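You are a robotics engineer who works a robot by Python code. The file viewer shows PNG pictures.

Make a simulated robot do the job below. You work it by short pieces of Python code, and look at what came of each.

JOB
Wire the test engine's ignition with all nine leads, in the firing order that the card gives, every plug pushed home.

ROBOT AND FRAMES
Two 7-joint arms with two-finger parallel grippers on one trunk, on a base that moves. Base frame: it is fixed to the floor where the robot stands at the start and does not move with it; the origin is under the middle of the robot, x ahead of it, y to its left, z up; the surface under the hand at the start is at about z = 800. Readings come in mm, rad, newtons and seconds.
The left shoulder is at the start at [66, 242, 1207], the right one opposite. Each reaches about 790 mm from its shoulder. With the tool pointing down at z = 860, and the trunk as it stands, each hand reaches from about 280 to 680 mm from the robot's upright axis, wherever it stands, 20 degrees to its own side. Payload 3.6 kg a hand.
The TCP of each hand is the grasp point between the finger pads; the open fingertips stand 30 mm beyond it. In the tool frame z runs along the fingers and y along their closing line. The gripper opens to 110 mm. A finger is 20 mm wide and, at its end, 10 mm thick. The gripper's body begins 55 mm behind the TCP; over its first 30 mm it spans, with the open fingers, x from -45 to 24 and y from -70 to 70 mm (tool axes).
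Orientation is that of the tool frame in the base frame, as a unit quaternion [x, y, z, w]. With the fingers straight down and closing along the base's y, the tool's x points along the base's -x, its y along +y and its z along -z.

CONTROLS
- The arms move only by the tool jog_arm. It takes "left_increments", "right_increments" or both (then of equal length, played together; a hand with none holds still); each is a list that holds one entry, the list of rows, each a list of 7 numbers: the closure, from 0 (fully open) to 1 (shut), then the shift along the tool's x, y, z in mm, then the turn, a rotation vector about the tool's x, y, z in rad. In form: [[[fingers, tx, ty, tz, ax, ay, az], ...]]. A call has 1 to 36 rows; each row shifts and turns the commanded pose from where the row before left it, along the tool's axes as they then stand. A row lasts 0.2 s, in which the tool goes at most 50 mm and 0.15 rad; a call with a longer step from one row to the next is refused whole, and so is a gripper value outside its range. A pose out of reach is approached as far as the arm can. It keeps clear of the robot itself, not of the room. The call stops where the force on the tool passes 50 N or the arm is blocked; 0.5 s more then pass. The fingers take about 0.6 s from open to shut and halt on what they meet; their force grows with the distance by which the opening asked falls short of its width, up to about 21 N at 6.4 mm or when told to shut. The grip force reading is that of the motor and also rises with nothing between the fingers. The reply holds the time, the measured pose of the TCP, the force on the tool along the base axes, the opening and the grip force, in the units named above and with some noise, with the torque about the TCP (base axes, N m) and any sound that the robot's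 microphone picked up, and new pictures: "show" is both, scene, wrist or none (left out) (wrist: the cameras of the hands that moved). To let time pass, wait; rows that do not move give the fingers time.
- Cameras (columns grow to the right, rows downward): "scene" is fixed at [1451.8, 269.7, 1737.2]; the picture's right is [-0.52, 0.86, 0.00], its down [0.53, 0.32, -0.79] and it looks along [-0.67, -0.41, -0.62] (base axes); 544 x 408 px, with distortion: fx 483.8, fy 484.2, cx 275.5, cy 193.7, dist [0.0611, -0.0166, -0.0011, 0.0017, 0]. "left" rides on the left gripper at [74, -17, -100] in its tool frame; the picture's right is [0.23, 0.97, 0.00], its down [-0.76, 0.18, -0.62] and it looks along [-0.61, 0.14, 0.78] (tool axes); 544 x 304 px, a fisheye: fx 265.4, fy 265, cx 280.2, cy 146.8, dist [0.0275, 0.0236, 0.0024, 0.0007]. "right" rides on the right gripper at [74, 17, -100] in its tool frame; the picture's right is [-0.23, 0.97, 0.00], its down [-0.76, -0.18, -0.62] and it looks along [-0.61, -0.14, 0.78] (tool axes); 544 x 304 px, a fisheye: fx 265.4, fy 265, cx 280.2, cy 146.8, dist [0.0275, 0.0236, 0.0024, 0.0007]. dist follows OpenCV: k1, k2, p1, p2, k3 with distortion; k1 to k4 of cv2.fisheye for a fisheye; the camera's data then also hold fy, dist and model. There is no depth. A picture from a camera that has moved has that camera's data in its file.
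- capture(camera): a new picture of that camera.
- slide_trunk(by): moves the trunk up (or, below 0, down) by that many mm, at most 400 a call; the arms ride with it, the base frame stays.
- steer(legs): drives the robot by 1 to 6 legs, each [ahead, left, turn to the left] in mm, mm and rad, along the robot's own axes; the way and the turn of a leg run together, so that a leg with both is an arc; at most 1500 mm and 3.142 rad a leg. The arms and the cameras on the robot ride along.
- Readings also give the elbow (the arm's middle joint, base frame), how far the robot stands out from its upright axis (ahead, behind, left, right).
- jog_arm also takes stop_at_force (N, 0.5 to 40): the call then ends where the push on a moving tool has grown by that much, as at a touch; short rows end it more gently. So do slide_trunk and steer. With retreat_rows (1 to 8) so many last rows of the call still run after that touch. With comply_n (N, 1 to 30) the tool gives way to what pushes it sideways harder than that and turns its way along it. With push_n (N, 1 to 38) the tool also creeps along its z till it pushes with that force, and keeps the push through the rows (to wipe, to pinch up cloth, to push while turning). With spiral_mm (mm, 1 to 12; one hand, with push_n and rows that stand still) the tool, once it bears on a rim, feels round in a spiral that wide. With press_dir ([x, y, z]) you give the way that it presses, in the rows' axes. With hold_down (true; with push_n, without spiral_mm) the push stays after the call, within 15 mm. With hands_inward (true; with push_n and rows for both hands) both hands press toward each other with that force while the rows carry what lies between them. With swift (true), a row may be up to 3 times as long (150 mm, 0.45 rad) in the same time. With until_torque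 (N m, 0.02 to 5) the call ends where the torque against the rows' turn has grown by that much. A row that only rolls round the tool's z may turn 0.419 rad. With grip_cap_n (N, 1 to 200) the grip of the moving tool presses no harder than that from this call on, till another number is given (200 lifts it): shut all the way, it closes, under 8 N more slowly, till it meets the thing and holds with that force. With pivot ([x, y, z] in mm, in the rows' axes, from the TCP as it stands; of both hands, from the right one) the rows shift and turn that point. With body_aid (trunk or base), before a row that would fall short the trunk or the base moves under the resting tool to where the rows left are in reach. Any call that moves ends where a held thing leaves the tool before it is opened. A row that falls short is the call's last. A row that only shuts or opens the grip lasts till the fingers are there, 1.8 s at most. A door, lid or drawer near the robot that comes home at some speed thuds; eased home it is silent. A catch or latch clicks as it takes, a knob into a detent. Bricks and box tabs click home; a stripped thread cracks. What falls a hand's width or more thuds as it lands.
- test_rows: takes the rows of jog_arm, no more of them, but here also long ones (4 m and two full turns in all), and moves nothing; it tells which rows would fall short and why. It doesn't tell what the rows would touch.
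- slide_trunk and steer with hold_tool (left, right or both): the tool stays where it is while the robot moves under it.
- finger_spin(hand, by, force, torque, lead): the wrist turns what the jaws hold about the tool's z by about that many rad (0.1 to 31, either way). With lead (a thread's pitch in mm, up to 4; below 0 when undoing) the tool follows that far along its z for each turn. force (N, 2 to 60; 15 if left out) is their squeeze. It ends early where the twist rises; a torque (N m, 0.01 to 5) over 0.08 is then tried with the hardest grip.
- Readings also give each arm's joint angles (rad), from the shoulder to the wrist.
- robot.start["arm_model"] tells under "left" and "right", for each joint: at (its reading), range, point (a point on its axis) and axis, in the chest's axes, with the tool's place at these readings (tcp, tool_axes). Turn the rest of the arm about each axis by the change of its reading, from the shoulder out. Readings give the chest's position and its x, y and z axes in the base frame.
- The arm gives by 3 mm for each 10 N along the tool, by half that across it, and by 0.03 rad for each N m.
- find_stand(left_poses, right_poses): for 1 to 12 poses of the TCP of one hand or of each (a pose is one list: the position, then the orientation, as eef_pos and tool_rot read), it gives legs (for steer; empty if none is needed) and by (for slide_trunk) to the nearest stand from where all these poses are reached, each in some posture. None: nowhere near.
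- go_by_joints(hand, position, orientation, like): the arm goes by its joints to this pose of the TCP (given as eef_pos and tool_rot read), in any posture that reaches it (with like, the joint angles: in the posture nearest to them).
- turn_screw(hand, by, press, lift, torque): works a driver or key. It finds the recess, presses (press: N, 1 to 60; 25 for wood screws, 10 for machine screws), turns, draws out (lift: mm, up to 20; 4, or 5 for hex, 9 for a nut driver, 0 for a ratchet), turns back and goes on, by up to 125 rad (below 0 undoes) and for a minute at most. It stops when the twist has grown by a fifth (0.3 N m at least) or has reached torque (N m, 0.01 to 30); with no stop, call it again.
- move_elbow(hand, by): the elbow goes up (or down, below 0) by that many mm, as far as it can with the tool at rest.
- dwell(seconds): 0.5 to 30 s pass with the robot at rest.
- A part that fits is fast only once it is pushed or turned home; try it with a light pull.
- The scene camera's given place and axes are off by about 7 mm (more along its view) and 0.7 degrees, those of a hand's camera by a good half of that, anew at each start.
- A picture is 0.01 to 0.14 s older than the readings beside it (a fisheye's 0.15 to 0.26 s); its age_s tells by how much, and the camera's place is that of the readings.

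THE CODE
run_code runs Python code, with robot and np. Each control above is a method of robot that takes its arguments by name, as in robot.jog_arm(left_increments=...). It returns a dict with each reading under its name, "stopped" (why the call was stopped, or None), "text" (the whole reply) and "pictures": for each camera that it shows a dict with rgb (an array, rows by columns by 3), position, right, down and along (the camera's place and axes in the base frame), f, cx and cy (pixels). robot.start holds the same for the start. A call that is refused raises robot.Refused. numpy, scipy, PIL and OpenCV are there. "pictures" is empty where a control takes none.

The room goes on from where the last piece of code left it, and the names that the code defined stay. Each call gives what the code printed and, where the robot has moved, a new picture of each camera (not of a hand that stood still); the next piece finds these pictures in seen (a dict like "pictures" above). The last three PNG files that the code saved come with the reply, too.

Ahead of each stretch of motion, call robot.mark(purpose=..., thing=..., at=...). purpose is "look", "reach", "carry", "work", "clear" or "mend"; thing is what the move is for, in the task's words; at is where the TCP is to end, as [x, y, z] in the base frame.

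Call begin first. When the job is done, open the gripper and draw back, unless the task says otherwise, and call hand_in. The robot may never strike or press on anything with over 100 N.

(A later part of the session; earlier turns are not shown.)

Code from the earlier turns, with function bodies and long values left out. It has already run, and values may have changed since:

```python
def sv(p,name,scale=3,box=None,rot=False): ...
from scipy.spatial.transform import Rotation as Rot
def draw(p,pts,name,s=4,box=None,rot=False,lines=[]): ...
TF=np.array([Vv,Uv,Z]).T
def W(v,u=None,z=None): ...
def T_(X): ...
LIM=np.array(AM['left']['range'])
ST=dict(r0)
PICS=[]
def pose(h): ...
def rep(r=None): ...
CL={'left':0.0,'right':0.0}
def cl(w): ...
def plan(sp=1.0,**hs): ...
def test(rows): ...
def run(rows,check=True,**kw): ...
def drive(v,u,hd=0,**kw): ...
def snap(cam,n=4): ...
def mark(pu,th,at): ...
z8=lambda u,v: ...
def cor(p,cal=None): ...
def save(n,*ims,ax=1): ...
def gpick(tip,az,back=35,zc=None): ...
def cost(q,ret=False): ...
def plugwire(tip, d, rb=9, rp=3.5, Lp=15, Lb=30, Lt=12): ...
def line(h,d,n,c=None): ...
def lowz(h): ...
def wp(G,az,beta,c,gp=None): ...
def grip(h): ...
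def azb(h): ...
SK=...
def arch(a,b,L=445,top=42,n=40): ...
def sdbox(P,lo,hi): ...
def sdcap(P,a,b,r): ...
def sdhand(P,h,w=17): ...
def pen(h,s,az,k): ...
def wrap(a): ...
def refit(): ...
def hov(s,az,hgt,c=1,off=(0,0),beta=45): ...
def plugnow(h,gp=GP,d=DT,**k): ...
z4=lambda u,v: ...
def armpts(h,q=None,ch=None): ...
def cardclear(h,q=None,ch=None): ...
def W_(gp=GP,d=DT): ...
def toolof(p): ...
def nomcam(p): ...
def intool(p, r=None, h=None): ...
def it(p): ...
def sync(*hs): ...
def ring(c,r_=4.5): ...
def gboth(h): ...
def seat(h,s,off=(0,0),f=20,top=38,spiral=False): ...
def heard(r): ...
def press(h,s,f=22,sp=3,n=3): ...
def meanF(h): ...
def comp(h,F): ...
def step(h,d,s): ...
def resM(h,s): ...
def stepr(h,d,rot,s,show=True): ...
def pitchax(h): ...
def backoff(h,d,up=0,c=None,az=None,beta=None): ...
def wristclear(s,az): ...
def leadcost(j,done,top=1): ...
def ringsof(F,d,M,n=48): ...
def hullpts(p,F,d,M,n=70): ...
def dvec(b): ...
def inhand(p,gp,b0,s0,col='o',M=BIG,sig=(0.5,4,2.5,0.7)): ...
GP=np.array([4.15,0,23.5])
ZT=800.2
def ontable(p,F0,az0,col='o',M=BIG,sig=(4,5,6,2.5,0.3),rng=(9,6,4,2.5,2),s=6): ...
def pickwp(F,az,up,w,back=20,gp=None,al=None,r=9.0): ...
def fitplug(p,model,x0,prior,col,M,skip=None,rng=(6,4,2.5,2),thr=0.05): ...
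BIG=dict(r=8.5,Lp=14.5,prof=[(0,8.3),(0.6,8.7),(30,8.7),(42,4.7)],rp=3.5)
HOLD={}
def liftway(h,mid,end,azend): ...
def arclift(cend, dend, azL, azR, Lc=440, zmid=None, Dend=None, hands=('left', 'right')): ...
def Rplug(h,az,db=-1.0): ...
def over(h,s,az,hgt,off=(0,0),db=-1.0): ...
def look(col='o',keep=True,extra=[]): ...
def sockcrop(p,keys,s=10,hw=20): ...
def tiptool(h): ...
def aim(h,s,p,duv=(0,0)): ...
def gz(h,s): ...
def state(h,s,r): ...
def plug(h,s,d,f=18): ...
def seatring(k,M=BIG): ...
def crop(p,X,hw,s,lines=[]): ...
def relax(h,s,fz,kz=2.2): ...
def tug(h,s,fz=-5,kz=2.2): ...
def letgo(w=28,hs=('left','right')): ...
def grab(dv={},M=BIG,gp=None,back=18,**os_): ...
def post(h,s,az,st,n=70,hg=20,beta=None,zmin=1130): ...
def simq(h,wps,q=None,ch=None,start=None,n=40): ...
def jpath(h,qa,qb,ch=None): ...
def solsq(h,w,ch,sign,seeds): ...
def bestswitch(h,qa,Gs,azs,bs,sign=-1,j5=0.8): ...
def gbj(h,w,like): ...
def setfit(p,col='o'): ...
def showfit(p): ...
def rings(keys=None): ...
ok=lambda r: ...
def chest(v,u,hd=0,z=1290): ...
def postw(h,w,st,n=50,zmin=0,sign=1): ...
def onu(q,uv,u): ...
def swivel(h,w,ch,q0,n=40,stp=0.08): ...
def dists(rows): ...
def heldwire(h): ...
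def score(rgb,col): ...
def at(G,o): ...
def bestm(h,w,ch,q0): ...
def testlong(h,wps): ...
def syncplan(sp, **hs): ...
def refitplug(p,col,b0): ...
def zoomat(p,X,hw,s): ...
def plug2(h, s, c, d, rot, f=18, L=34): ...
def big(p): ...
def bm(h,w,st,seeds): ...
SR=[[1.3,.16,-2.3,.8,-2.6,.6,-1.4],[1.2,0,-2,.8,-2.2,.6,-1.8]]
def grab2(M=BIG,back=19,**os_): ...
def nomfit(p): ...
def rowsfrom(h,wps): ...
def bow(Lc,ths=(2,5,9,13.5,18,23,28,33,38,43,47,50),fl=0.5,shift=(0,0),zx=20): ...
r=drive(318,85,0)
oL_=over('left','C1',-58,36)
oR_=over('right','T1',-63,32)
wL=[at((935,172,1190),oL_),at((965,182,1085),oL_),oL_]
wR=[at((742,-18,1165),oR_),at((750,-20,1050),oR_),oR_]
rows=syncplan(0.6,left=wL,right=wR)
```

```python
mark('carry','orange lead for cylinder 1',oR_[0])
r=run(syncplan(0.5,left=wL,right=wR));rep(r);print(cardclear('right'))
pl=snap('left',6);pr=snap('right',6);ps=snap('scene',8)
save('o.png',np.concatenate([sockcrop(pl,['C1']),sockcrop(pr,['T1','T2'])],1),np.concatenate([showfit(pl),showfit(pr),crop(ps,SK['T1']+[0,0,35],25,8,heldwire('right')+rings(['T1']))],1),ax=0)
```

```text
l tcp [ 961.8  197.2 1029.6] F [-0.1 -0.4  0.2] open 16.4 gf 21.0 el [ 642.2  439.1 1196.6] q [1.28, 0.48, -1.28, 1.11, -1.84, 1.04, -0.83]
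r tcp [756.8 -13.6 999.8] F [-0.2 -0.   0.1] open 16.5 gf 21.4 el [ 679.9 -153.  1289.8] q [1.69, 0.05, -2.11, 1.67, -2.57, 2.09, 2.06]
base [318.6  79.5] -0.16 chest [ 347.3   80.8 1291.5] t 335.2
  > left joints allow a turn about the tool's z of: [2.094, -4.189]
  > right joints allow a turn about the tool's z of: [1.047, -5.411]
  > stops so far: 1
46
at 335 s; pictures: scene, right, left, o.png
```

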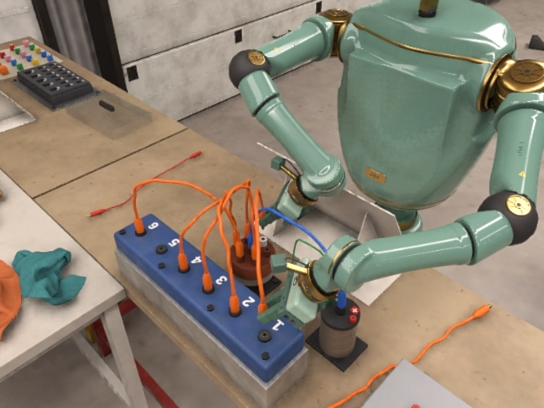

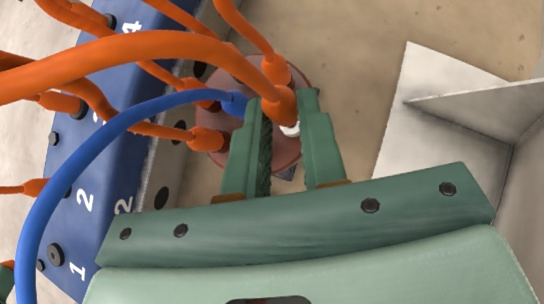

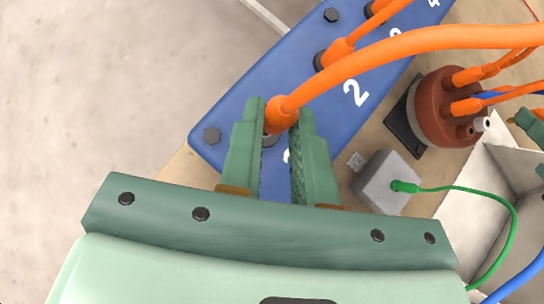

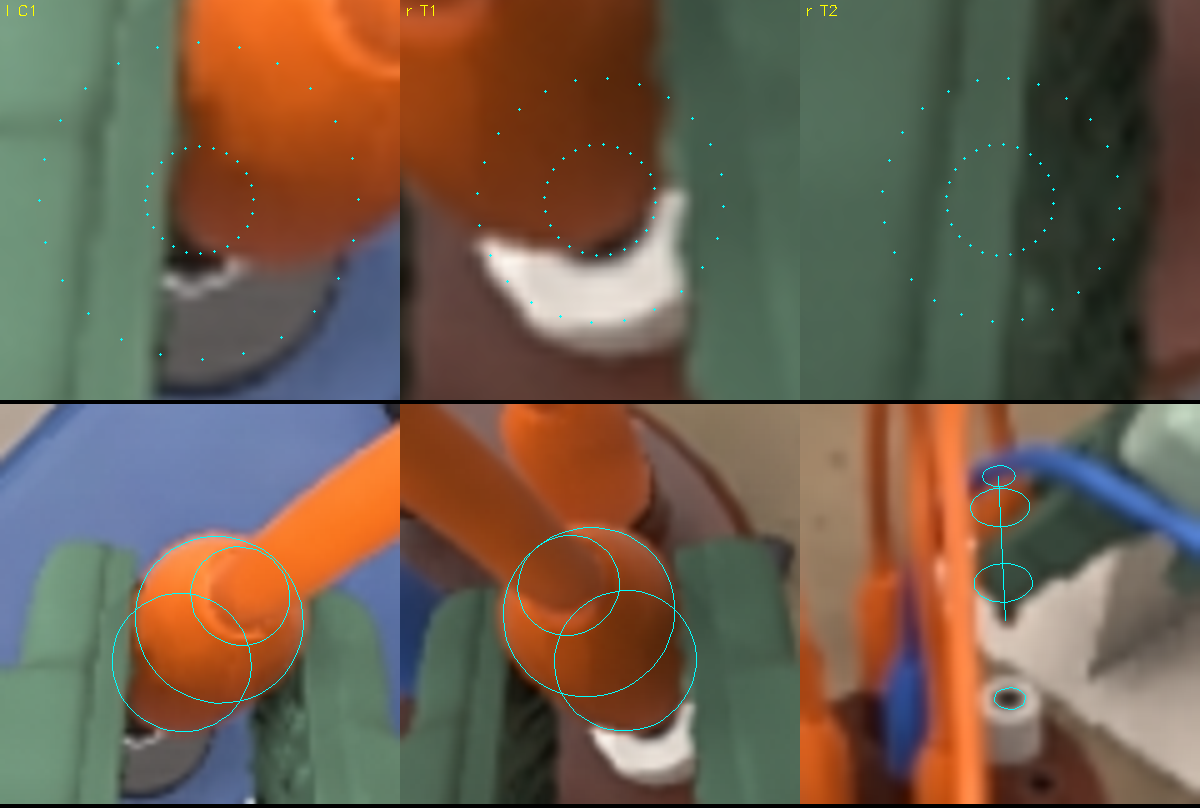

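```python
dR=aim('right','T1',pr,(-0.2,0.2));dL=aim('left','C1',pl,(-1.1,2.4))
r=plug('right','T1',dR+[0,0,1.5]);print(cardclear('right'))
if ok(r):
    tug('right','T1')
    r=plug('left','C1',dL+[0,0,1.5])
    if ok(r): tug('left','C1')
```

```text
right T1 seen off [0.1 0.2 0. ] aim [  1.3   0.8 -30.3] axis lean deg [-0.4  0.6]
left C1 seen off [-0.6  2.   0. ] aim [ -0.2   1.9 -32.9] axis lean deg [-0.4  0.8]
right T1 proud -0.3 G off [ 0.8 -0.6] F [-1.3 -0.7  1.7] resM [-0.1, -0.02, 0.02] ['heard: snap', "stopped in row 15 (right hand): the force on the tool changed by as much as was asked; the commanded pose now lies on the row's line, as far along as the tool got"]
30
right T1 proud -0.3 G off [ 0.9 -0.4] F [ 0.9  1.7 -7.2] resM [0.04, 0.0, -0.01] []
left C1 proud -1.0 G off [ 2.5 -0.4] F [-1.1  0.2  1.2] resM [-0.03, -0.07, 0.01] ['heard: snap', "stopped in row 16 (left hand): the force on the tool changed by as much as was asked; the commanded pose now lies on the row's line, as far along as the tool got"]
left C1 proud 0.2 G off [ 1.8 -1.4] F [ 4.3 -2.3 -3.2] resM [-0.06, 0.02, 0.06] []
at 346 s; pictures: scene, right, left
```

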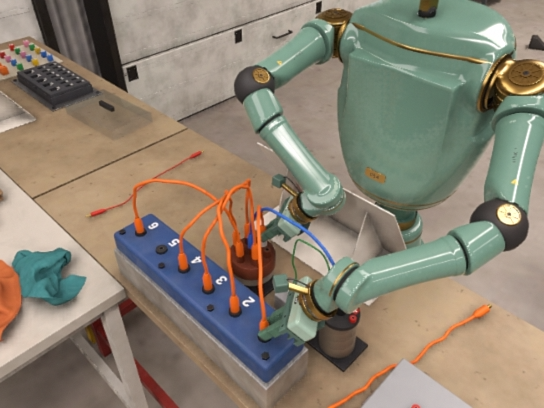

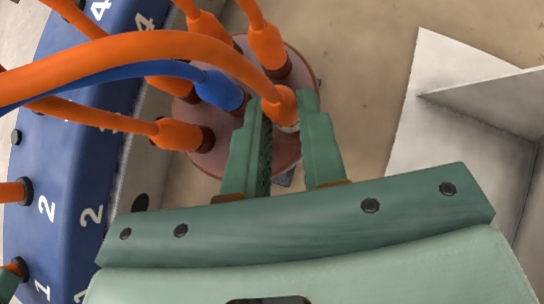

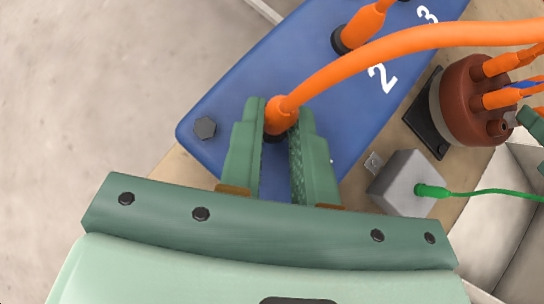

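```python
mark('clear','orange lead for cylinder 1',W(790,-20,1230))
letgo(25)
wR=[backoff('right',26,4),wp((745,10,1005),-63,42,cl(26)),wp((738,14,1120),-55,36,cl(28)),wp((745,0,1205),0,18,cl(32)),wp((790,-20,1215),90,0,cl(36))]
wL=[backoff('left',30,6),wp((935,235,1030),-58,40,cl(28)),wp((900,290,1130),-55,30,cl(30)),wp((810,300,1195),-50,15,cl(30)),wp((700,290,1200),-42,0,cl(30))]
for h,w in(('left',wL),('right',wR)):
    for q,e in simq(h,w,n=8): pt,t=armpts(h,q);print('  ',np.round(q,2).tolist(),round(e,1),pt[3],pt[5],cardclear(h,q))
rows=syncplan(0.9,left=wL,right=wR);print(len(rows['left']),test(rows))
r=run(rows);rep(r)
ps=snap('scene',8)
save('o.png',crop(ps,SK['C1']+[0,0,20],24,9,seatring('C1')),crop(ps,SK['T1']+[0,0,20],24,9,seatring('T1')))
```

```text
open [25.4, 24.6] ['stops so far: 1']
   [1.19, 0.44, -1.27, 1.03, -1.81, 0.94, -0.9] 0.0 [ 635.7  432.1 1169.8] [ 892.   306.1 1122.3] 161
   [1.24, 0.61, -1.28, 1.26, -1.83, 1.03, -0.81] 0.2 [ 620.7  480.8 1192.8] [ 871.9  338.5 1170. ] 200
   [1.33, 0.75, -1.3, 1.43, -1.86, 1.16, -0.74] 0.2 [ 606.1  515.9 1223.4] [ 853.3  365.1 1223. ] 237
   [1.48, 0.82, -1.34, 1.5, -1.89, 1.35, -0.72] 0.1 [ 598.9  533.4 1260.6] [ 843.4  380.8 1288.2] 269
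   [1.64, 0.86, -1.39, 1.6, -1.94, 1.57, -0.65] 0.2 [ 593.8  540.9 1295.7] [ 822.2  370.5 1347. ] 282
   [1.8, 0.9, -1.45, 1.76, -1.99, 1.8, -0.56] 0.2 [ 582.2  549.5 1327.8] [ 781.7  350.7 1395. ] 292
   [1.89, 0.91, -1.49, 1.92, -2.02, 1.99, -0.43] 0.1 [ 574.6  553.1 1344.7] [ 741.5  325.5 1409. ] 278
   [1.95, 0.9, -1.51, 2.09, -2.0, 2.15, -0.26] 0.1 [ 575.   549.3 1357.5] [ 696.9  292.8 1413.5] 261
   [1.58, 0.01, -2.16, 1.57, -2.62, 2.04, 2.09] 0.0 [ 676.9 -139.2 1256.3] [ 700.    99.7 1094.8] 30
   [1.9, 0.02, -1.96, 1.8, -2.43, 2.2, 1.96] 0.0 [ 670.7 -138.4 1361.1] [ 667.6  128.  1248.3] 105
   [2.06, 0.21, -1.8, 1.96, -2.3, 2.08, 1.63] 0.0 [ 652.6 -195.5 1412.1] [ 656.    85.6 1343.8] 190
   [2.1, 0.42, -1.69, 2.04, -2.15, 1.9, 1.19] 0.0 [ 634.  -260.5 1417.7] [ 663.4   26.5 1394.5] 237
   [2.09, 0.53, -1.66, 2.01, -1.99, 1.77, 0.69] 0.0 [ 622.7 -292.9 1410.9] [ 685.3  -10.4 1412.1] 256
   [2.11, 0.55, -1.7, 1.91, -1.86, 1.75, 0.12] 0.0 [ 618.8 -297.8 1413.4] [ 714.7  -24.9 1420.9] 266
   [2.13, 0.51, -1.76, 1.76, -1.76, 1.78, -0.48] 0.0 [ 621.4 -287.9 1418.9] [ 751.5  -29.5 1426.6] 267
   [2.14, 0.43, -1.84, 1.57, -1.71, 1.86, -1.09] 0.0 [ 628.3 -264.  1426.5] [ 790.1  -24.1 1428.5] 268
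31 every row is in reach
l tcp [ 696.7  291.9 1224.8] F [1.2 0.9 0. ] open 30.5 gf 0.0 el [ 572.7  546.8 1355.3] q [1.94, 0.9, -1.5, 2.08, -2.01, 2.17, -0.26]
r tcp [ 789.4  -25.  1239.2] F [-0.1 -0.4 -0.3] open 35.2 gf 0.0 el [ 626.3 -266.7 1423. ] q [2.13, 0.44, -1.82, 1.58, -1.73, 1.87, -1.08]
base [318.6  79.5] -0.16 chest [ 347.5   82.  1291.8] t 354.0
  > left joints allow a turn about the tool's z of: [2.793, -3.665]
  > right joints allow a turn about the tool's z of: [4.189, -1.92]
  > stops so far: 1
at 354 s; pictures: scene, right, left, o.png
```

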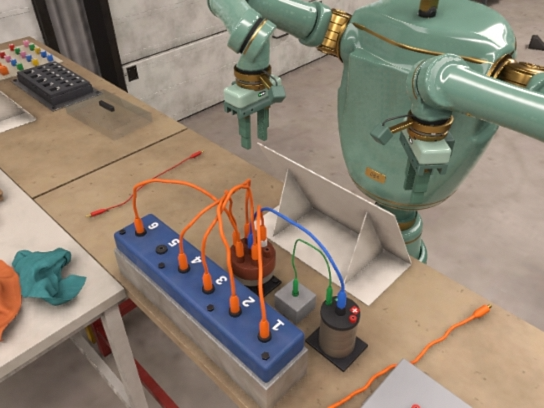

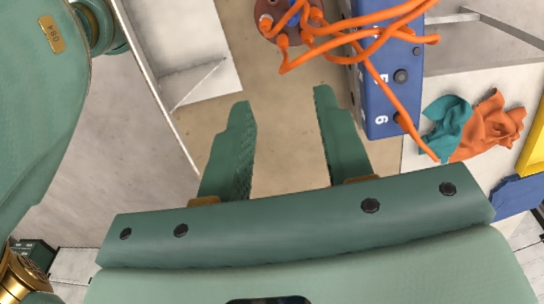

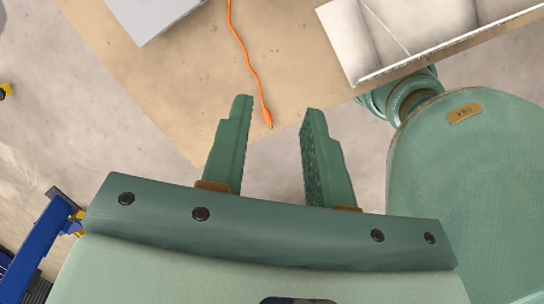

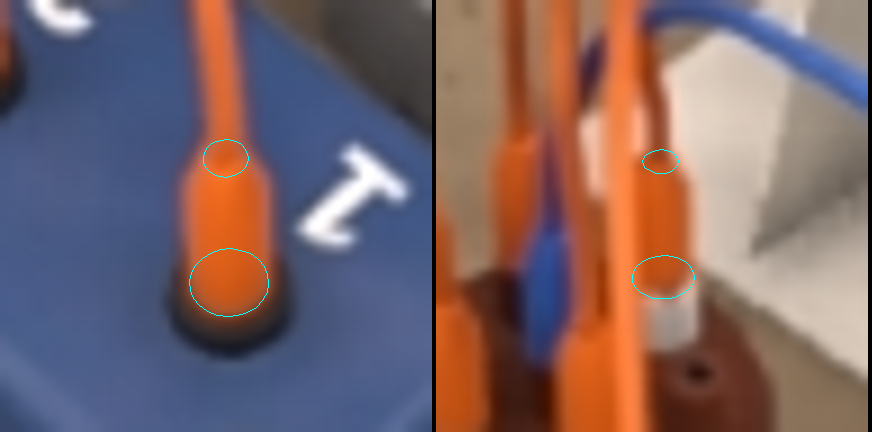

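```python
pl=snap('left');pr=snap('right');PL354=pl
def circ(r,z,c=(318.6,79.5)): t=np.linspace(0,2*np.pi,60);return np.c_[c[0]+r*np.cos(t),c[1]+r*np.sin(t),np.full(60,z)]@TF.T
a=draw(cor(pl),[],None,2.5,(130,20,544,304),False,[circ(200,150),circ(290,150)])
save('o.png',a)
o,im=ontable(pl,(481,432),172);print(o);oN=o
S0=[p for p in PICS if p['cam']=='scene'][0];sv(S0,'o2.png',2.5)
```

```text
{'F': array([481.9, 436. , 808.7]), 'az': np.float64(167.6560741483922), 'pitch': np.float64(-0.4173765599597856)}
at 354 s; pictures: o.png, o2.png
```

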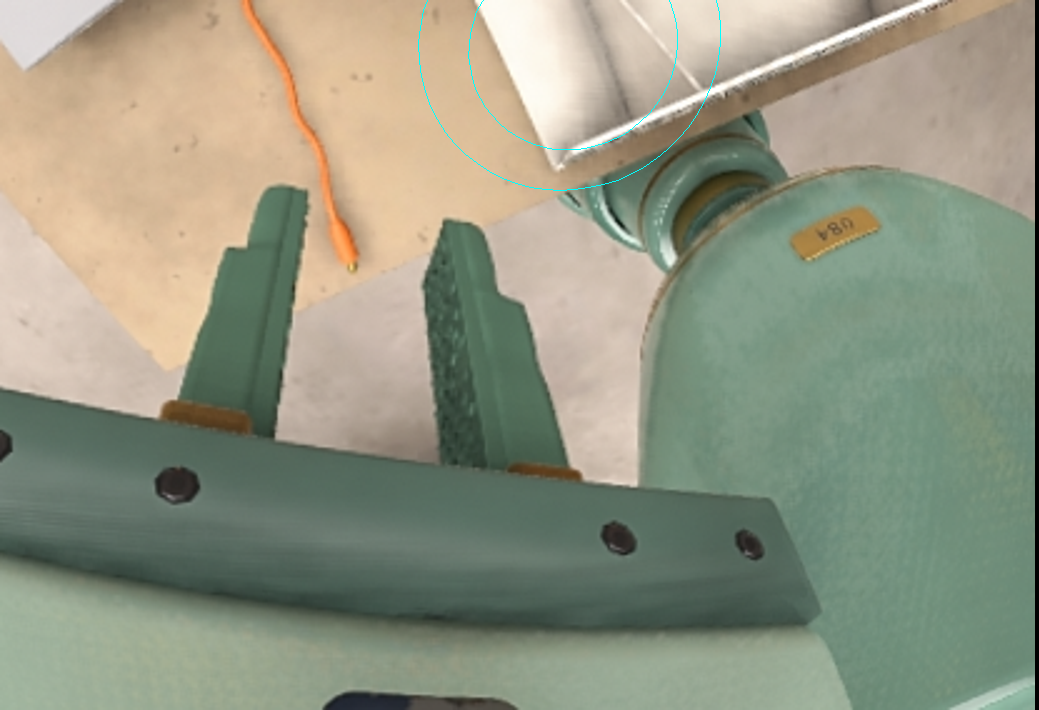

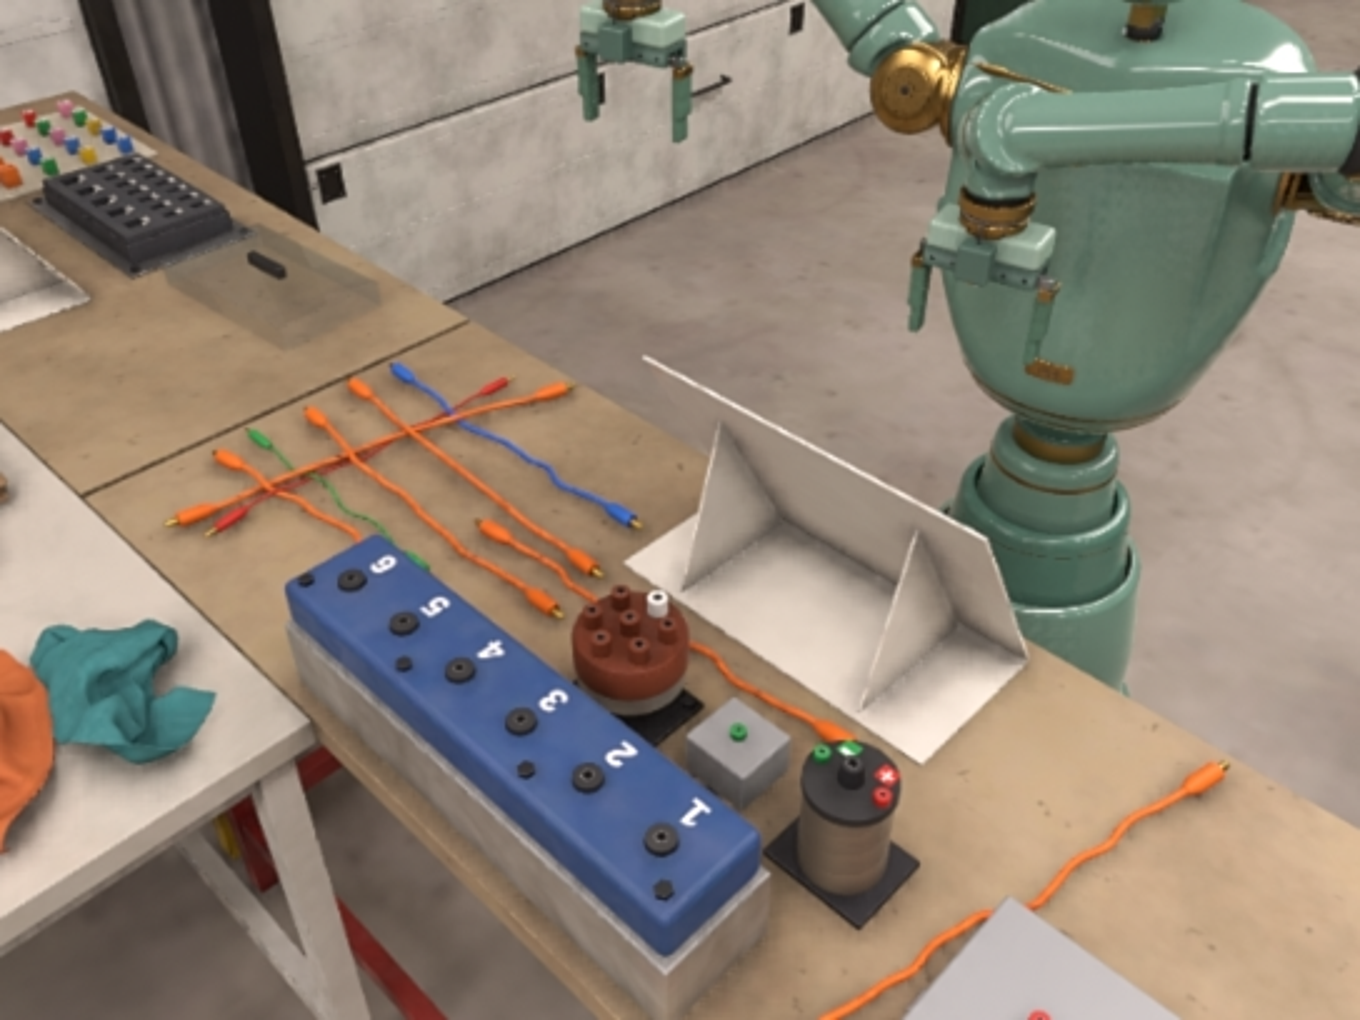

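```python
wfar=pickwp((985.4,313),-3,0,36,18);wnear=pickwp(oN['F'],oN['az'],0,30,18)
for st in[(316,360,0,1290),(316,360,8,1290),(316,360,15,1290),(316,340,15,1290),(316,360,0,1250),(316,360,8,1250)]:
    ch=chest(*st);S=[q for q in swivel('right',wfar,ch,SR[0],25,0.06) if q[5]>0]
    print(st,[(round(float(np.minimum(q-LIM[:,0],LIM[:,1]-q).min()),2),cardclear('right',q,ch)) for q in S[::max(1,len(S)//6)]],np.round(S[len(S)//2],2).tolist() if S else None)
    print('      L near',bm('left',wnear,st,[[1.0,-.29,-1.98,.92,-1.78,1.79,.41]]))
```

```text
(316, 360, 0, 1290) [(0.02, -2), (0.09, 1), (0.15, 4), (0.22, 6), (0.15, 8), (0.07, 10)] [1.18, -0.18, -2.32, 0.5, -2.64, 0.66, -1.52]
      L near (np.float64(0.66), [0.88, 0.26, -1.71, 1.46, -2.19, 1.96, 0.41], array([ 584.1,  654.2, 1073.6]), 133)
(316, 360, 8, 1290) [(0.04, 54), (0.06, 56), (0.09, 57), (0.06, 58)] [1.33, 0.02, -2.47, 0.88, -2.77, 0.81, -1.21]
      L near (np.float64(0.52), [0.87, 0.12, -1.69, 1.33, -2.33, 2.12, 0.23], array([ 547.1,  644.2, 1067.8]), 133)
(316, 360, 15, 1290) [(0.0, 87)] [1.4, 0.16, -2.54, 1.08, -2.86, 0.91, -1.05]
      L near (np.float64(0.39), [0.86, -0.01, -1.69, 1.2, -2.45, 2.23, 0.08], array([ 518.4,  630.1, 1067.3]), 133)
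(316, 340, 15, 1290) [(0.0, 81), (0.02, 82), (0.04, 83)] [1.37, 0.13, -2.48, 1.03, -2.84, 0.93, -1.12]
      L near (np.float64(0.44), [0.89, 0.04, -1.72, 1.25, -2.4, 2.2, 0.09], array([ 520.2,  628.8, 1071.9]), 133)
(316, 360, 0, 1250) [(0.03, 25), (0.06, 29), (0.09, 32), (0.11, 35), (0.14, 37), (0.15, 39), (0.11, 41), (0.07, 42), (0.04, 44)] [1.41, -0.08, -2.37, 0.89, -2.73, 0.84, -1.39]
      L near (np.float64(0.71), [0.97, 0.31, -1.72, 1.64, -2.14, 1.97, 0.52], array([ 604.5,  668.7, 1048.8]), 133)
(316, 360, 8, 1250) [(0.02, 68), (0.04, 71), (0.06, 74), (0.04, 77)] [1.51, 0.07, -2.49, 1.14, -2.8, 0.93, -1.18]
      L near (np.float64(0.56), [0.96, 0.16, -1.69, 1.51, -2.27, 2.14, 0.35], array([ 567. ,  662. , 1041.5]), 133)
at 354 s; pictures: none, as the robot has not moved
```

```python
mark('reach','orange lead for cylinder 5',wfar[0])
r=drive(316,358,5);rep(r)
pr=snap('right');pl=snap('left')
wR=[wp((880,300,1130),135,-22,cl(36)),wp((958,314,985),172,-43,cl(36)),wp((966,314,905),177,-48,cl(36)),pickwp((985.4,313),-3,45,36,18)]
wL=[wp((600,540,1090),-25,-20,cl(30)),wp((520,440,965),-14,-42,cl(30)),wp((504,432,895),-12.5,-48,cl(30)),pickwp(oN['F'],oN['az'],40,30)]
for h,w,f in(('left',wL,wnear),('right',wR,wfar)):
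    for q,e in simq(h,w+[f],n=9): pt,t=armpts(h,q);print('  ',np.round(q,2).tolist(),round(e,1),pt[3],pt[5],cardclear(h,q))
rows=syncplan(0.85,left=wL+[wnear],right=wR+[wfar]);print(len(rows['left']),test(rows))
```

```text
l tcp [ 675.6  600.6 1224.7] F [-0.1  0.2  1. ] open 30.5 gf 0.2 el [ 529.   847.1 1355.4] q [1.94, 0.9, -1.5, 2.08, -2.01, 2.17, -0.26]
r tcp [ 794.5  293.9 1238.8] F [ 0.  -0.2 -0.5] open 35.2 gf 0.0 el [ 655.5   36.9 1424.3] q [2.13, 0.44, -1.82, 1.58, -1.73, 1.87, -1.08]
base [318.7 359.3] 5.11 chest [ 345.9  359.5 1291.8] t 356.3
  > stops so far: 1
   [1.94, 0.9, -1.5, 2.08, -2.01, 2.17, -0.26] 0.0 [ 531.5  844.7 1356.7] [ 675.9  600.5 1414.7] 426
   [1.84, 0.82, -1.53, 2.16, -2.02, 2.18, -0.04] 0.1 [ 555.4  828.9 1337.6] [ 668.6  563.9 1365.9] 370
   [1.71, 0.71, -1.56, 2.18, -2.03, 2.18, 0.17] 0.1 [ 582.9  804.5 1309. ] [ 663.8  526.5 1314.4] 312
   [1.57, 0.58, -1.59, 2.15, -2.03, 2.16, 0.36] 0.1 [ 606.2  772.9 1269.9] [ 660.3  488.5 1261.5] 255
   [1.42, 0.44, -1.62, 2.06, -2.03, 2.14, 0.51] 0.1 [ 621.4  732.  1223.9] [ 655.9  444.9 1208.8] 194
   [1.27, 0.32, -1.66, 1.93, -2.03, 2.1, 0.58] 0.1 [ 621.   697.9 1179.4] [ 654.5  411.8 1150.5] 144
   [1.15, 0.27, -1.72, 1.78, -2.04, 2.05, 0.55] 0.1 [ 609.2  680.2 1142.9] [ 654.5  400.5 1083.3] 122
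   [1.05, 0.22, -1.79, 1.59, -2.06, 1.99, 0.47] 0.1 [ 595.2  664.1 1113.7] [ 654.6  398.3 1015.6] 123
   [0.96, 0.16, -1.84, 1.39, -2.09, 1.91, 0.38] 0.1 [ 580.   645.3 1089. ] [651.7 398.8 955.2] 133
   [2.13, 0.44, -1.82, 1.58, -1.73, 1.87, -1.08] 0.0 [ 657.2   37.7 1423.5] [ 793.1  293.1 1428.8] 256
   [2.13, 0.34, -1.9, 1.49, -1.8, 1.86, -1.33] 0.0 [ 664.1   66.5 1424.1] [ 808.7  316.6 1407. ] 255
   [2.1, 0.26, -1.98, 1.43, -1.87, 1.8, -1.52] 0.0 [ 671.5   91.7 1416.1] [ 819.3  336.9 1374.1] 251
   [2.05, 0.19, -2.05, 1.38, -1.96, 1.71, -1.67] 0.0 [ 679.   113.1 1401.2] [ 825.9  352.9 1332.8] 244
   [1.97, 0.17, -2.11, 1.4, -2.11, 1.53, -1.68] 0.1 [ 686.8  118.1 1378.2] [ 823.3  354.3 1281.7] 232
   [1.87, 0.16, -2.18, 1.39, -2.29, 1.32, -1.66] 0.1 [ 694.5  122.3 1344.9] [ 822.3  348.2 1216.8] 208
   [1.74, 0.14, -2.26, 1.36, -2.54, 1.13, -1.56] 0.0 [ 699.1  125.1 1302.3] [ 816.5  333.3 1139. ] 157
   [1.52, 0.09, -2.33, 1.17, -2.78, 0.99, -1.39] 0.0 [ 693.3  139.6 1232.6] [ 810.7  322.2 1041.2] 101
   [1.25, -0.02, -2.32, 0.77, -2.81, 0.81, -1.37] 0.0 [ 662.8  172.4 1153.1] [811.7 322.2 955.2] 38
19 every row is in reach
at 356 s; pictures: scene, right, left
```

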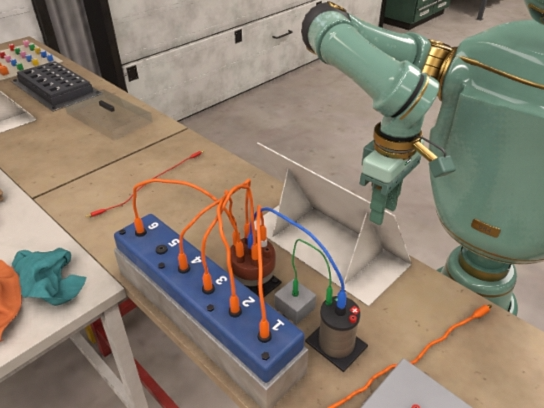

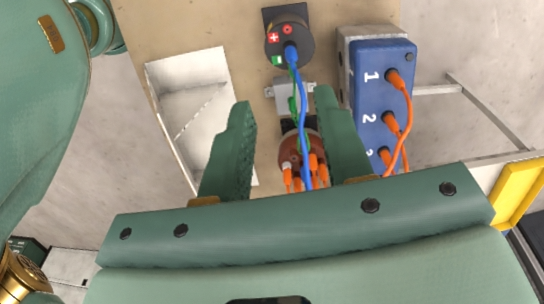

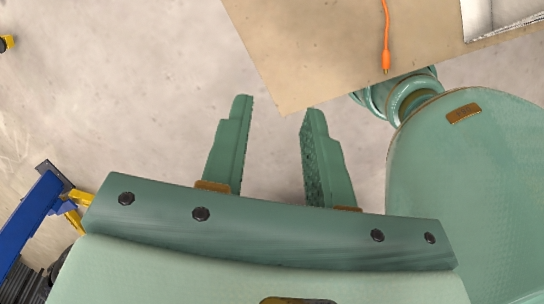

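```python
qf=simq('right',wR+[wfar],n=30)[-1][0];pt,t=armpts('right',qf);print(pt,t)
OBS=np.array([[803,240+45,913],[803+32,240+32,913],[803,272,922],[803,249,960],[803,244,980],[803,232,1030],[803,200,1070],[782,388,885],[820,388,885],[860,388,885],[900,388,885]])
for a,b in((3,5),(5,6)): print(a,b,np.round(sdcap(OBS,pt[a],pt[b],0)))
print(np.round(sdcap(OBS,pt[6],t+(pt[6]-t)*.55,0)))
R=TF.T@wfar[1];print('hand',np.round(sdhand((OBS-T_(wfar[0]))@R,'right',36)))
rows=syncplan(0.8,left=wL,right=wR)
r=run(rows);rep(r);print(cardclear('right'))
pl=snap('left');pr=snap('right')
oL,im=ontable(pl,oN['F'],oN['az']);oR,im2=ontable(pr,(985.4,314.6),-13);print(oL,oR);save('o.png',im,im2)
```

```text
[[ 380.2  188.4 1290.5]
 [ 386.1  120.6 1290.5]
 [ 471.9  129.6 1254.5]
 [ 662.6  171.8 1152.5]
 [ 727.6  211.  1092.8]
 [ 811.7  322.2  955.2]
 [ 852.5  320.   918.4]] [952.7 314.7 828.1]
3 5 [ 57.  70.  60.  58.  54.  58.  82. 101.  97. 108. 131.]
5 6 [ 52.  51.  58.  74.  82. 117. 168.  98.  82.  76.  89.]
[ 61.  51.  69.  96. 110. 150. 200. 103.  82.  72.  71.]
hand [ 10.   9.  16.  32.  40.  75. 126.  56.  40.   6.   6.]
l tcp [515.7 429.2 867.3] F [ 0.6 -0.1 -0.1] open 30.5 gf 0.0 el [ 590.8  661.8 1105.7] q [1.02, 0.2, -1.81, 1.53, -2.07, 1.96, 0.44]
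r tcp [950.2 316.3 871.8] F [ 0.5 -0.5  0.5] open 35.2 gf 0.1 el [ 684.2  153.7 1198.7] q [1.4, 0.05, -2.33, 1.02, -2.8, 0.92, -1.37]
base [318.7 359. ] 5.11 chest [ 345.4  359.8 1291.1] t 360.6
  > left joints allow a turn about the tool's z of: [3.491, -2.967]
  > right joints allow a turn about the tool's z of: [4.363, -1.745]
  > stops so far: 1
76
{'F': array([481.4, 435.8, 808.7]), 'az': np.float64(166.77659711501838), 'pitch': np.float64(-0.4464698088004596)} {'F': array([985.7, 314. , 808.5]), 'az': np.float64(-13.218756361478674), 'pitch': np.float64(0.3377526504217337)}
at 361 s; pictures: scene, right, left, o.png
```

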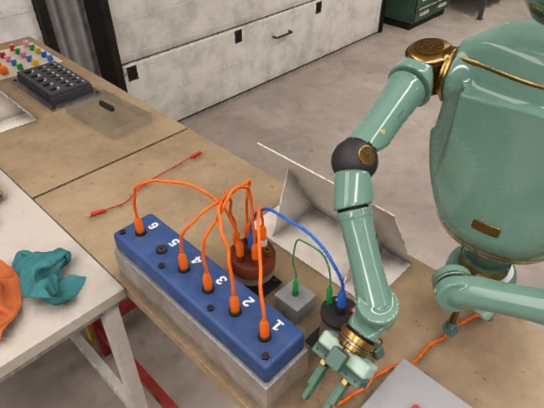

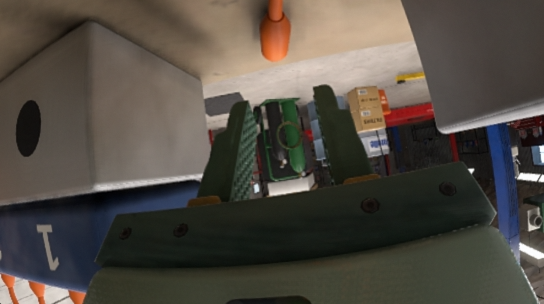

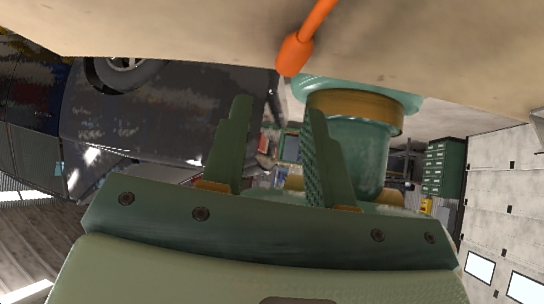

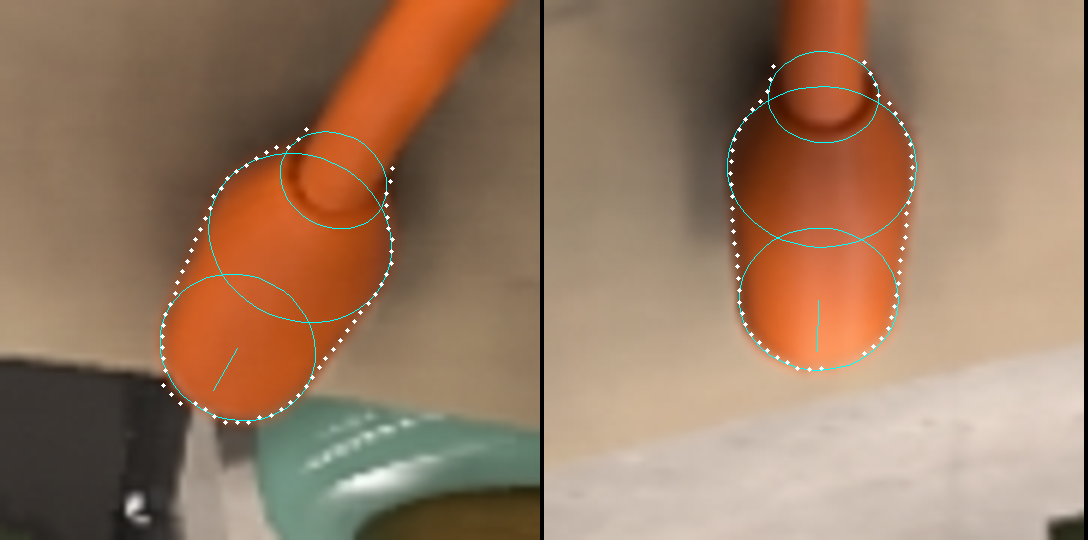

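```python
def grab3(M=BIG,back=19,guard=None,**os_):
    tg={h:pickwp(o['F'][:2],o['az'],-1.0,30,back,r=M['r']+0.2) for h,o in os_.items()}
    tg={h:(t[0],t[1],CL[h]) for h,t in tg.items()}
    r=run(plan(0.5,**{h:[t] for h,t in tg.items()}),**({'stop_at_force':guard} if guard else{}));print(r['stopped'])
    for i in range(4):
        fz={h:ST[h+'_wrist_force'][2] for h in os_};print({h:(round(lowz(h),1),T_(ST[h+'_wrist_force'])) for h in os_})
        for h in os_:
            if lowz(h)>803.5: raise RuntimeError('above the bench')
        need=[h for h in os_ if fz[h]<2.2]
        if not need: break
        r=run({h:line(h,[0,0,-max(1.2,lowz(h)-799.8)],1)+line(h,[0,0,0],1) for h in need},False)
    r=run({h:line(h,[0,0,0],3,1.0) for h in os_},False)
    for h,o in os_.items():
        g=grip(h);a=np.radians(o['az']);s=(o['F']-g)[:2]@[np.cos(a),np.sin(a)]
        HOLD[h]=dict(s=s+2,pitch=o['pitch']+0.7,gp=GP.copy(),M=M,e=g[2]-ZT-M['r'])
        print(h,'G',g,'low',round(lowz(h),1),'s',round(s+2,1),'open',ST[h+'_opening'],'F',T_(ST[h+'_wrist_force']))
    return r
oR['F'][:2]=[985.6,313.6];oR['az']=-4
r=grab3(guard=7,left=oL,right=oR);rep(r);print(cardclear('right'))
pl=snap('left');pr=snap('right');save('o.png',nomfit(pl),nomfit(pr))
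```

```text
None
{'left': (np.float64(800.6), array([ 0.6,  0.1, -0.4])), 'right': (np.float64(801.1), array([-0.1, -0.1, -0.6]))}
{'left': (np.float64(799.1), array([0.7, 0.4, 1. ])), 'right': (np.float64(800.4), array([-0.7, -0.2,  1.2]))}
{'left': (np.float64(799.0), array([1.6, 0.5, 7.5])), 'right': (np.float64(800.4), array([-2.3, -2. ,  4.5]))}
left G [499.7 432.  808.8] low 800.0 s 20.7 open 16.4 F [ 2.1 -0.1  6.1]
right G [968.9 313.5 809.2] low 800.5 s 18.6 open 16.7 F [-0.8  1.6  4.8]
l tcp [514.1 428.6 827.5] F [ 2.1 -0.1  6.1] open 16.4 gf 21.3 el [ 583.8  639.9 1089.2] q [0.97, 0.15, -1.85, 1.38, -2.08, 1.91, 0.37]
r tcp [954.2 314.6 827.9] F [-0.8  1.6  4.8] open 16.7 gf 21.2 el [ 659.   176.6 1149.4] q [1.24, -0.04, -2.32, 0.74, -2.8, 0.81, -1.37]
base [318.8 359. ] 5.11 chest [ 345.6  359.8 1290.9] t 365.7
  > left joints allow a turn about the tool's z of: [3.316, -2.967]
  > right joints allow a turn about the tool's z of: [4.363, -1.745]
  > stops so far: 1
36
at 366 s; pictures: scene, right, left, o.png
```

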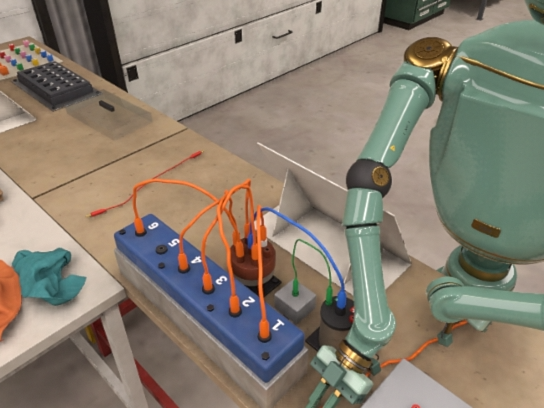

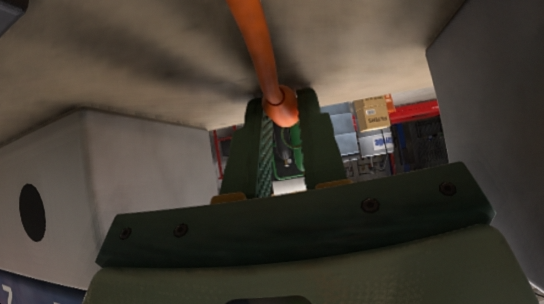

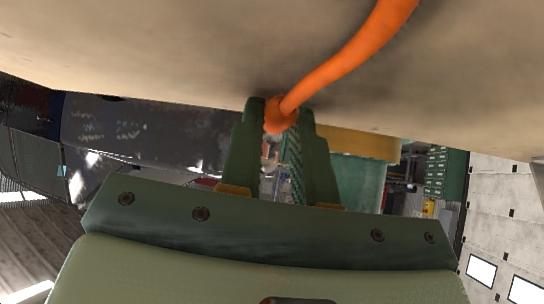

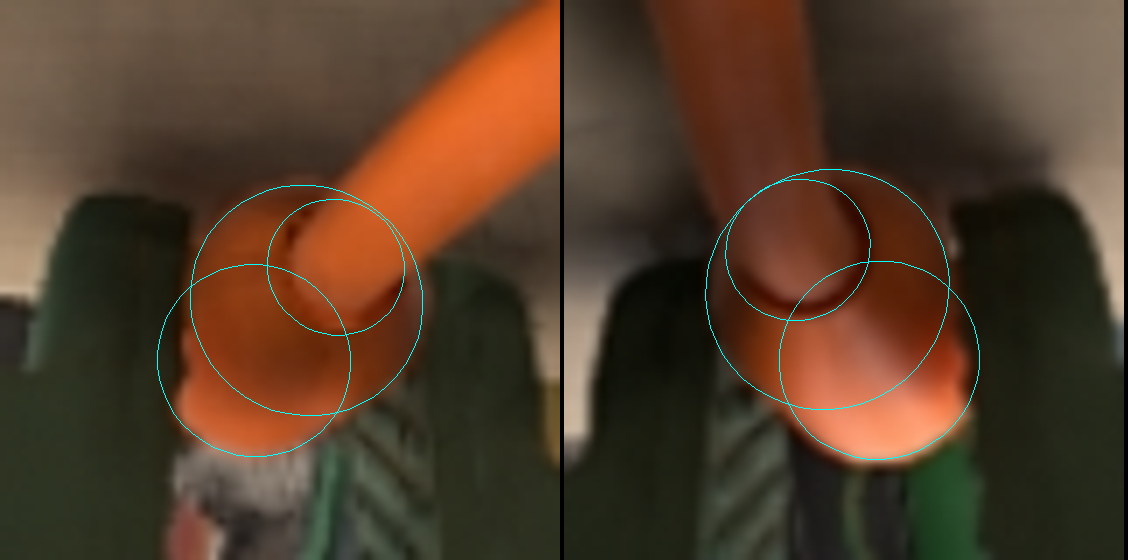

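```python
for u in(-40,-90):
    print(u,'L',bestm('left',wp(SK['T2']+[0,0,20],-60,42,1),chest(319,u,0,1290),[1.3,.9,-1.7,1.9,-1.7,.6,-.4]))
    print(u,'R',bestm('right',wp(SK['C5']+[0,0,20],32,42,1),chest(319,u,0,1290),[1.4,.3,-1.8,1.2,-2.4,.8,.3]))
rows1=bow(441,ths=(2,5,9,13.5,18,23,28,33,38),fl=0.3,zx=25);print(dists(rows1))
def endpose(h,rows):
    p,R=pose(h)
    for x in rows: p=p+R@x[1:4];R=R@Rot.from_rotvec(x[4:]).as_matrix()
    return p,R
E={h:endpose(h,rows1[h]) for h in rows1};print({h:T_(E[h][0]+E[h][1]@GP) for h in E})
wL=[wp((560,490,960),-22,7,1),wp((650,520,1080),-36,28,1),wp((720,518,1175),-48,42,1),wp((747,512,1220),-55,42,1)]
wR=[wp((908,333,960),160,7,1),wp((892,345,1080),115,28,1),wp((884,351,1175),68,42,1),wp((881,353,1220),37,42,1)]
_pose=pose
pose=lambda h:E[h]
try: rows2=syncplan(0.75,left=wL,right=wR)
finally: pose=_pose
rows={h:rows1[h]+rows2[h] for h in rows1};print(len(rows['left']),dists(rows))
print(test({h:x[:36] for h,x in rows.items()}))
for h,w in(('left',wL),('right',wR)):
    for q,e in simq(h,[(*E[h],1)]+w,n=9): pt,t=armpts(h,q);print('  ',np.round(q,2).tolist(),round(e,1),pt[3],pt[5],cardclear(h,q))
```

```text
-40 L (np.float64(0.44), [1.23, 0.7, -1.69, 1.87, -2.42, 0.69, 0.17], array([ 598.4,  382.1, 1181.8]), 32)
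-40 R (np.float64(0.71), [1.47, 0.51, -1.85, 1.3, -2.16, 0.58, 0.39], array([ 645.6, -409.1, 1231.7]), 162)
-90 L (np.float64(0.59), [1.26, 0.84, -1.74, 1.9, -2.27, 0.6, 0.05], array([ 577.1,  364.7, 1198.5]), 32)
-90 R (np.float64(0.65), [1.5, 0.38, -1.92, 1.26, -2.21, 0.58, 0.55], array([ 660.9, -421.7, 1237.6]), 169)
[484, 483, 482, 479, 475, 469, 461, 453, 443]
{'left': array([511.6, 429. , 858.9]), 'right': array([941.1, 320.5, 859.3])}
36 [484, 483, 482, 479, 475, 469, 461, 453, 443, 438, 425, 409, 394, 380, 369, 358, 347, 337, 328, 318, 308, 298, 289, 279, 271, 262, 254, 246, 240, 234, 229, 223, 218, 213, 209, 208]
left hand would fall short: row 15, 16, 17, 18, 19, 21 (row 15: joint 4 at its end (1 is at the shoulder); short by 22.0 mm and 0.052 rad; another posture of the arm reaches the last pose; with body_aid the robot looks for a place from which the rows are in reach)
   [0.97, 0.15, -1.85, 1.38, -2.08, 1.91, 0.37] 0.0 [ 581.8  641.9 1089.6] [652.  395.9 954. ] 131
   [0.99, 0.25, -1.83, 1.66, -2.25, 1.78, 0.63] 0.0 [ 581.2  672.6 1097.4] [615.7 404.1 994.7] 124
   [1.05, 0.32, -1.86, 1.94, -2.46, 1.73, 0.87] 0.0 [ 585.1  694.3 1112. ] [ 574.3  414.  1040.4] 135
   [1.14, 0.36, -1.91, 2.19, -2.68, 1.75, 1.04] 0.2 [ 595.3  709.4 1136.1] [ 535.9  430.4 1086.9] 162
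   [1.36, 0.58, -1.9, 2.47, -2.73, 1.76, 0.97] 0.0 [ 593.   771.8 1203. ] [ 531.9  492.2 1159.2] 227
   [1.53, 0.81, -1.82, 2.51, -2.66, 1.63, 0.78] 34.1 [ 557.8  829.1 1256.6] [ 564.9  543.3 1210.8] 274
   [1.65, 1.01, -1.68, 2.51, -2.46, 1.42, 0.53] 26.7 [ 512.9  866.4 1287.9] [ 584.3  586.6 1266.5] 326
   [1.72, 1.09, -1.55, 2.43, -2.14, 1.19, 0.24] 0.0 [ 489.3  879.8 1303.4] [ 607.2  615.6 1314.9] 366
   [1.83, 1.02, -1.48, 2.17, -1.76, 1.16, -0.17] 0.0 [ 504.8  868.8 1326.8] [ 663.3  631.5 1375.8] 413
   [1.24, -0.03, -2.32, 0.75, -2.8, 0.82, -1.36] 0.0 [ 661.3  176.  1151.2] [812.5 324.5 954.2] 37
   [1.34, -0.02, -2.19, 0.66, -1.95, 0.85, -2.21] 0.1 [ 674.8  176.3 1182.4] [ 869.5  322.8 1026.4] 75
   [1.42, -0.09, -2.08, 0.41, -1.61, 1.34, -2.74] 0.2 [ 677.9  201.  1209.7] [ 919.6  325.  1110.1] 101
   [1.6, 0.01, -2.02, 0.57, -1.51, 1.64, -2.57] 0.1 [ 693.8  172.3 1264.7] [ 939.9  309.3 1198.1] 152
   [1.68, 0.16, -1.91, 0.75, -1.4, 1.64, -2.18] 0.0 [ 699.   125.4 1292.4] [ 942.6  273.9 1243.7] 175
   [1.73, 0.36, -1.79, 1.05, -1.33, 1.45, -1.65] 0.0 [ 693.1   63.6 1310.4] [ 920.8  239.5 1279.8] 188
   [1.79, 0.56, -1.74, 1.42, -1.36, 1.11, -0.97] 0.1 [ 674.3    4.8 1327.7] [ 868.8  218.5 1312.4] 202
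   [1.95, 0.64, -1.83, 1.69, -1.6, 0.86, -0.17] 0.2 [ 656.   -19.3 1363.5] [ 812.4  223.2 1342.2] 228
   [2.15, 0.55, -1.95, 1.82, -1.96, 0.96, 0.6] 0.3 [ 646.5    4.1 1418.2] [ 764.2  265.  1376. ] 256
at 366 s; pictures: scene
```

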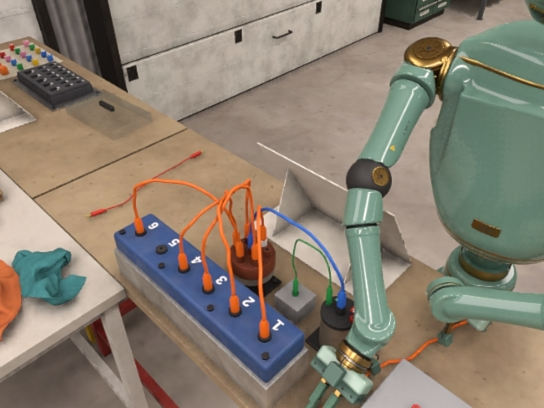

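```python
wL=[wp((568,498,902),-25,-2,1),wp((625,575,945),-40,7,1),wp((702,570,1070),-52,28,1),wp((745,540,1170),-55,42,1),wp((747,512,1220),-55,42,1)]
wR=[wp((922,324,902),160,-2,1),wp((903,325,945),142,7,1),wp((886,332,1070),104,28,1),wp((882,348,1170),64,42,1),wp((881,353,1220),37,42,1)]
pose=lambda h:E[h]
try: rows2=syncplan(0.8,left=wL,right=wR)
finally: pose=_pose
rows={h:rows1[h]+rows2[h] for h in rows1};print(len(rows['left']),dists(rows))
print(test({h:x[:36] for h,x in rows.items()}))
for h,w in(('left',wL),('right',wR)):
    for q,e in simq(h,[(*E[h],1)]+w,n=9): pt,t=armpts(h,q);print('  ',np.round(q,2).tolist(),round(e,1),pt[3],pt[5],cardclear(h,q))
```

```text
35 [484, 483, 482, 479, 475, 469, 461, 453, 443, 438, 423, 406, 393, 385, 382, 375, 361, 349, 337, 327, 317, 309, 301, 293, 283, 272, 261, 250, 241, 234, 228, 221, 215, 210, 208]
every row is in reach
   [0.97, 0.15, -1.85, 1.38, -2.08, 1.91, 0.37] 0.0 [ 581.8  641.9 1089.6] [652.  395.9 954. ] 131
   [1.01, 0.26, -1.83, 1.71, -2.26, 1.77, 0.66] 0.0 [ 583.   676.6 1101.2] [ 611.7  405.1 1004.7] 124
   [1.07, 0.33, -1.87, 2.0, -2.51, 1.73, 0.93] 0.0 [ 587.7  697.4 1117.2] [ 565.3  416.1 1052.3] 141
   [1.2, 0.44, -1.91, 2.21, -2.64, 1.72, 0.92] 0.1 [ 594.6  733.2 1154.5] [ 552.9  453.1 1094.1] 180
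   [1.39, 0.78, -1.94, 2.33, -2.57, 1.54, 0.57] 0.0 [ 556.6  821.7 1219.4] [ 584.2  546.8 1132.7] 267
   [1.52, 1.0, -1.9, 2.34, -2.41, 1.34, 0.22] 0.0 [ 509.9  866.5 1258.3] [ 609.1  607.5 1175. ] 323
   [1.66, 1.13, -1.76, 2.31, -2.12, 1.18, -0.07] 0.0 [ 478.5  885.5 1286.7] [ 633.6  644.7 1244.3] 367
   [1.73, 1.14, -1.62, 2.22, -1.85, 1.07, -0.23] 0.3 [ 476.8  886.  1302.8] [ 658.6  660.7 1304.7] 401
   [1.85, 1.02, -1.51, 2.17, -1.75, 1.15, -0.17] 0.1 [ 503.7  868.9 1330.9] [ 663.2  631.5 1375.8] 413
   [1.24, -0.03, -2.32, 0.75, -2.8, 0.82, -1.36] 0.0 [ 661.3  176.  1151.2] [812.5 324.5 954.2] 37
   [1.36, -0.01, -2.2, 0.69, -1.96, 0.85, -2.19] 0.1 [ 676.9  174.1 1187.1] [ 868.7  324.  1030.5] 80
   [1.39, -0.1, -2.09, 0.41, -1.64, 1.26, -2.66] 0.1 [ 675.   201.7 1200.6] [ 913.5  325.3 1092.9] 92
   [1.52, 0.01, -2.05, 0.61, -1.57, 1.45, -2.36] 0.0 [ 691.2  169.5 1239.7] [ 924.5  312.3 1145.3] 131
   [1.63, 0.21, -1.94, 0.88, -1.47, 1.47, -1.99] 0.2 [ 698.6  110.9 1275.7] [ 925.4  273.9 1200.1] 162
   [1.7, 0.4, -1.81, 1.12, -1.38, 1.39, -1.58] 0.2 [ 691.3   52.5 1299.8] [ 912.6  233.4 1254. ] 181
   [1.77, 0.58, -1.75, 1.45, -1.41, 1.1, -0.93] 0.0 [ 672.6   -1.3 1320.2] [ 864.4  214.2 1296.5] 197
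   [1.91, 0.65, -1.8, 1.71, -1.65, 0.87, -0.15] 0.2 [ 656.6  -22.9 1353.8] [ 810.3  221.4 1332.8] 222
   [2.12, 0.56, -1.9, 1.82, -1.99, 1.0, 0.58] 0.0 [ 649.6    1.6 1409.3] [ 764.5  265.1 1375.9] 252
at 366 s; pictures: scene
```

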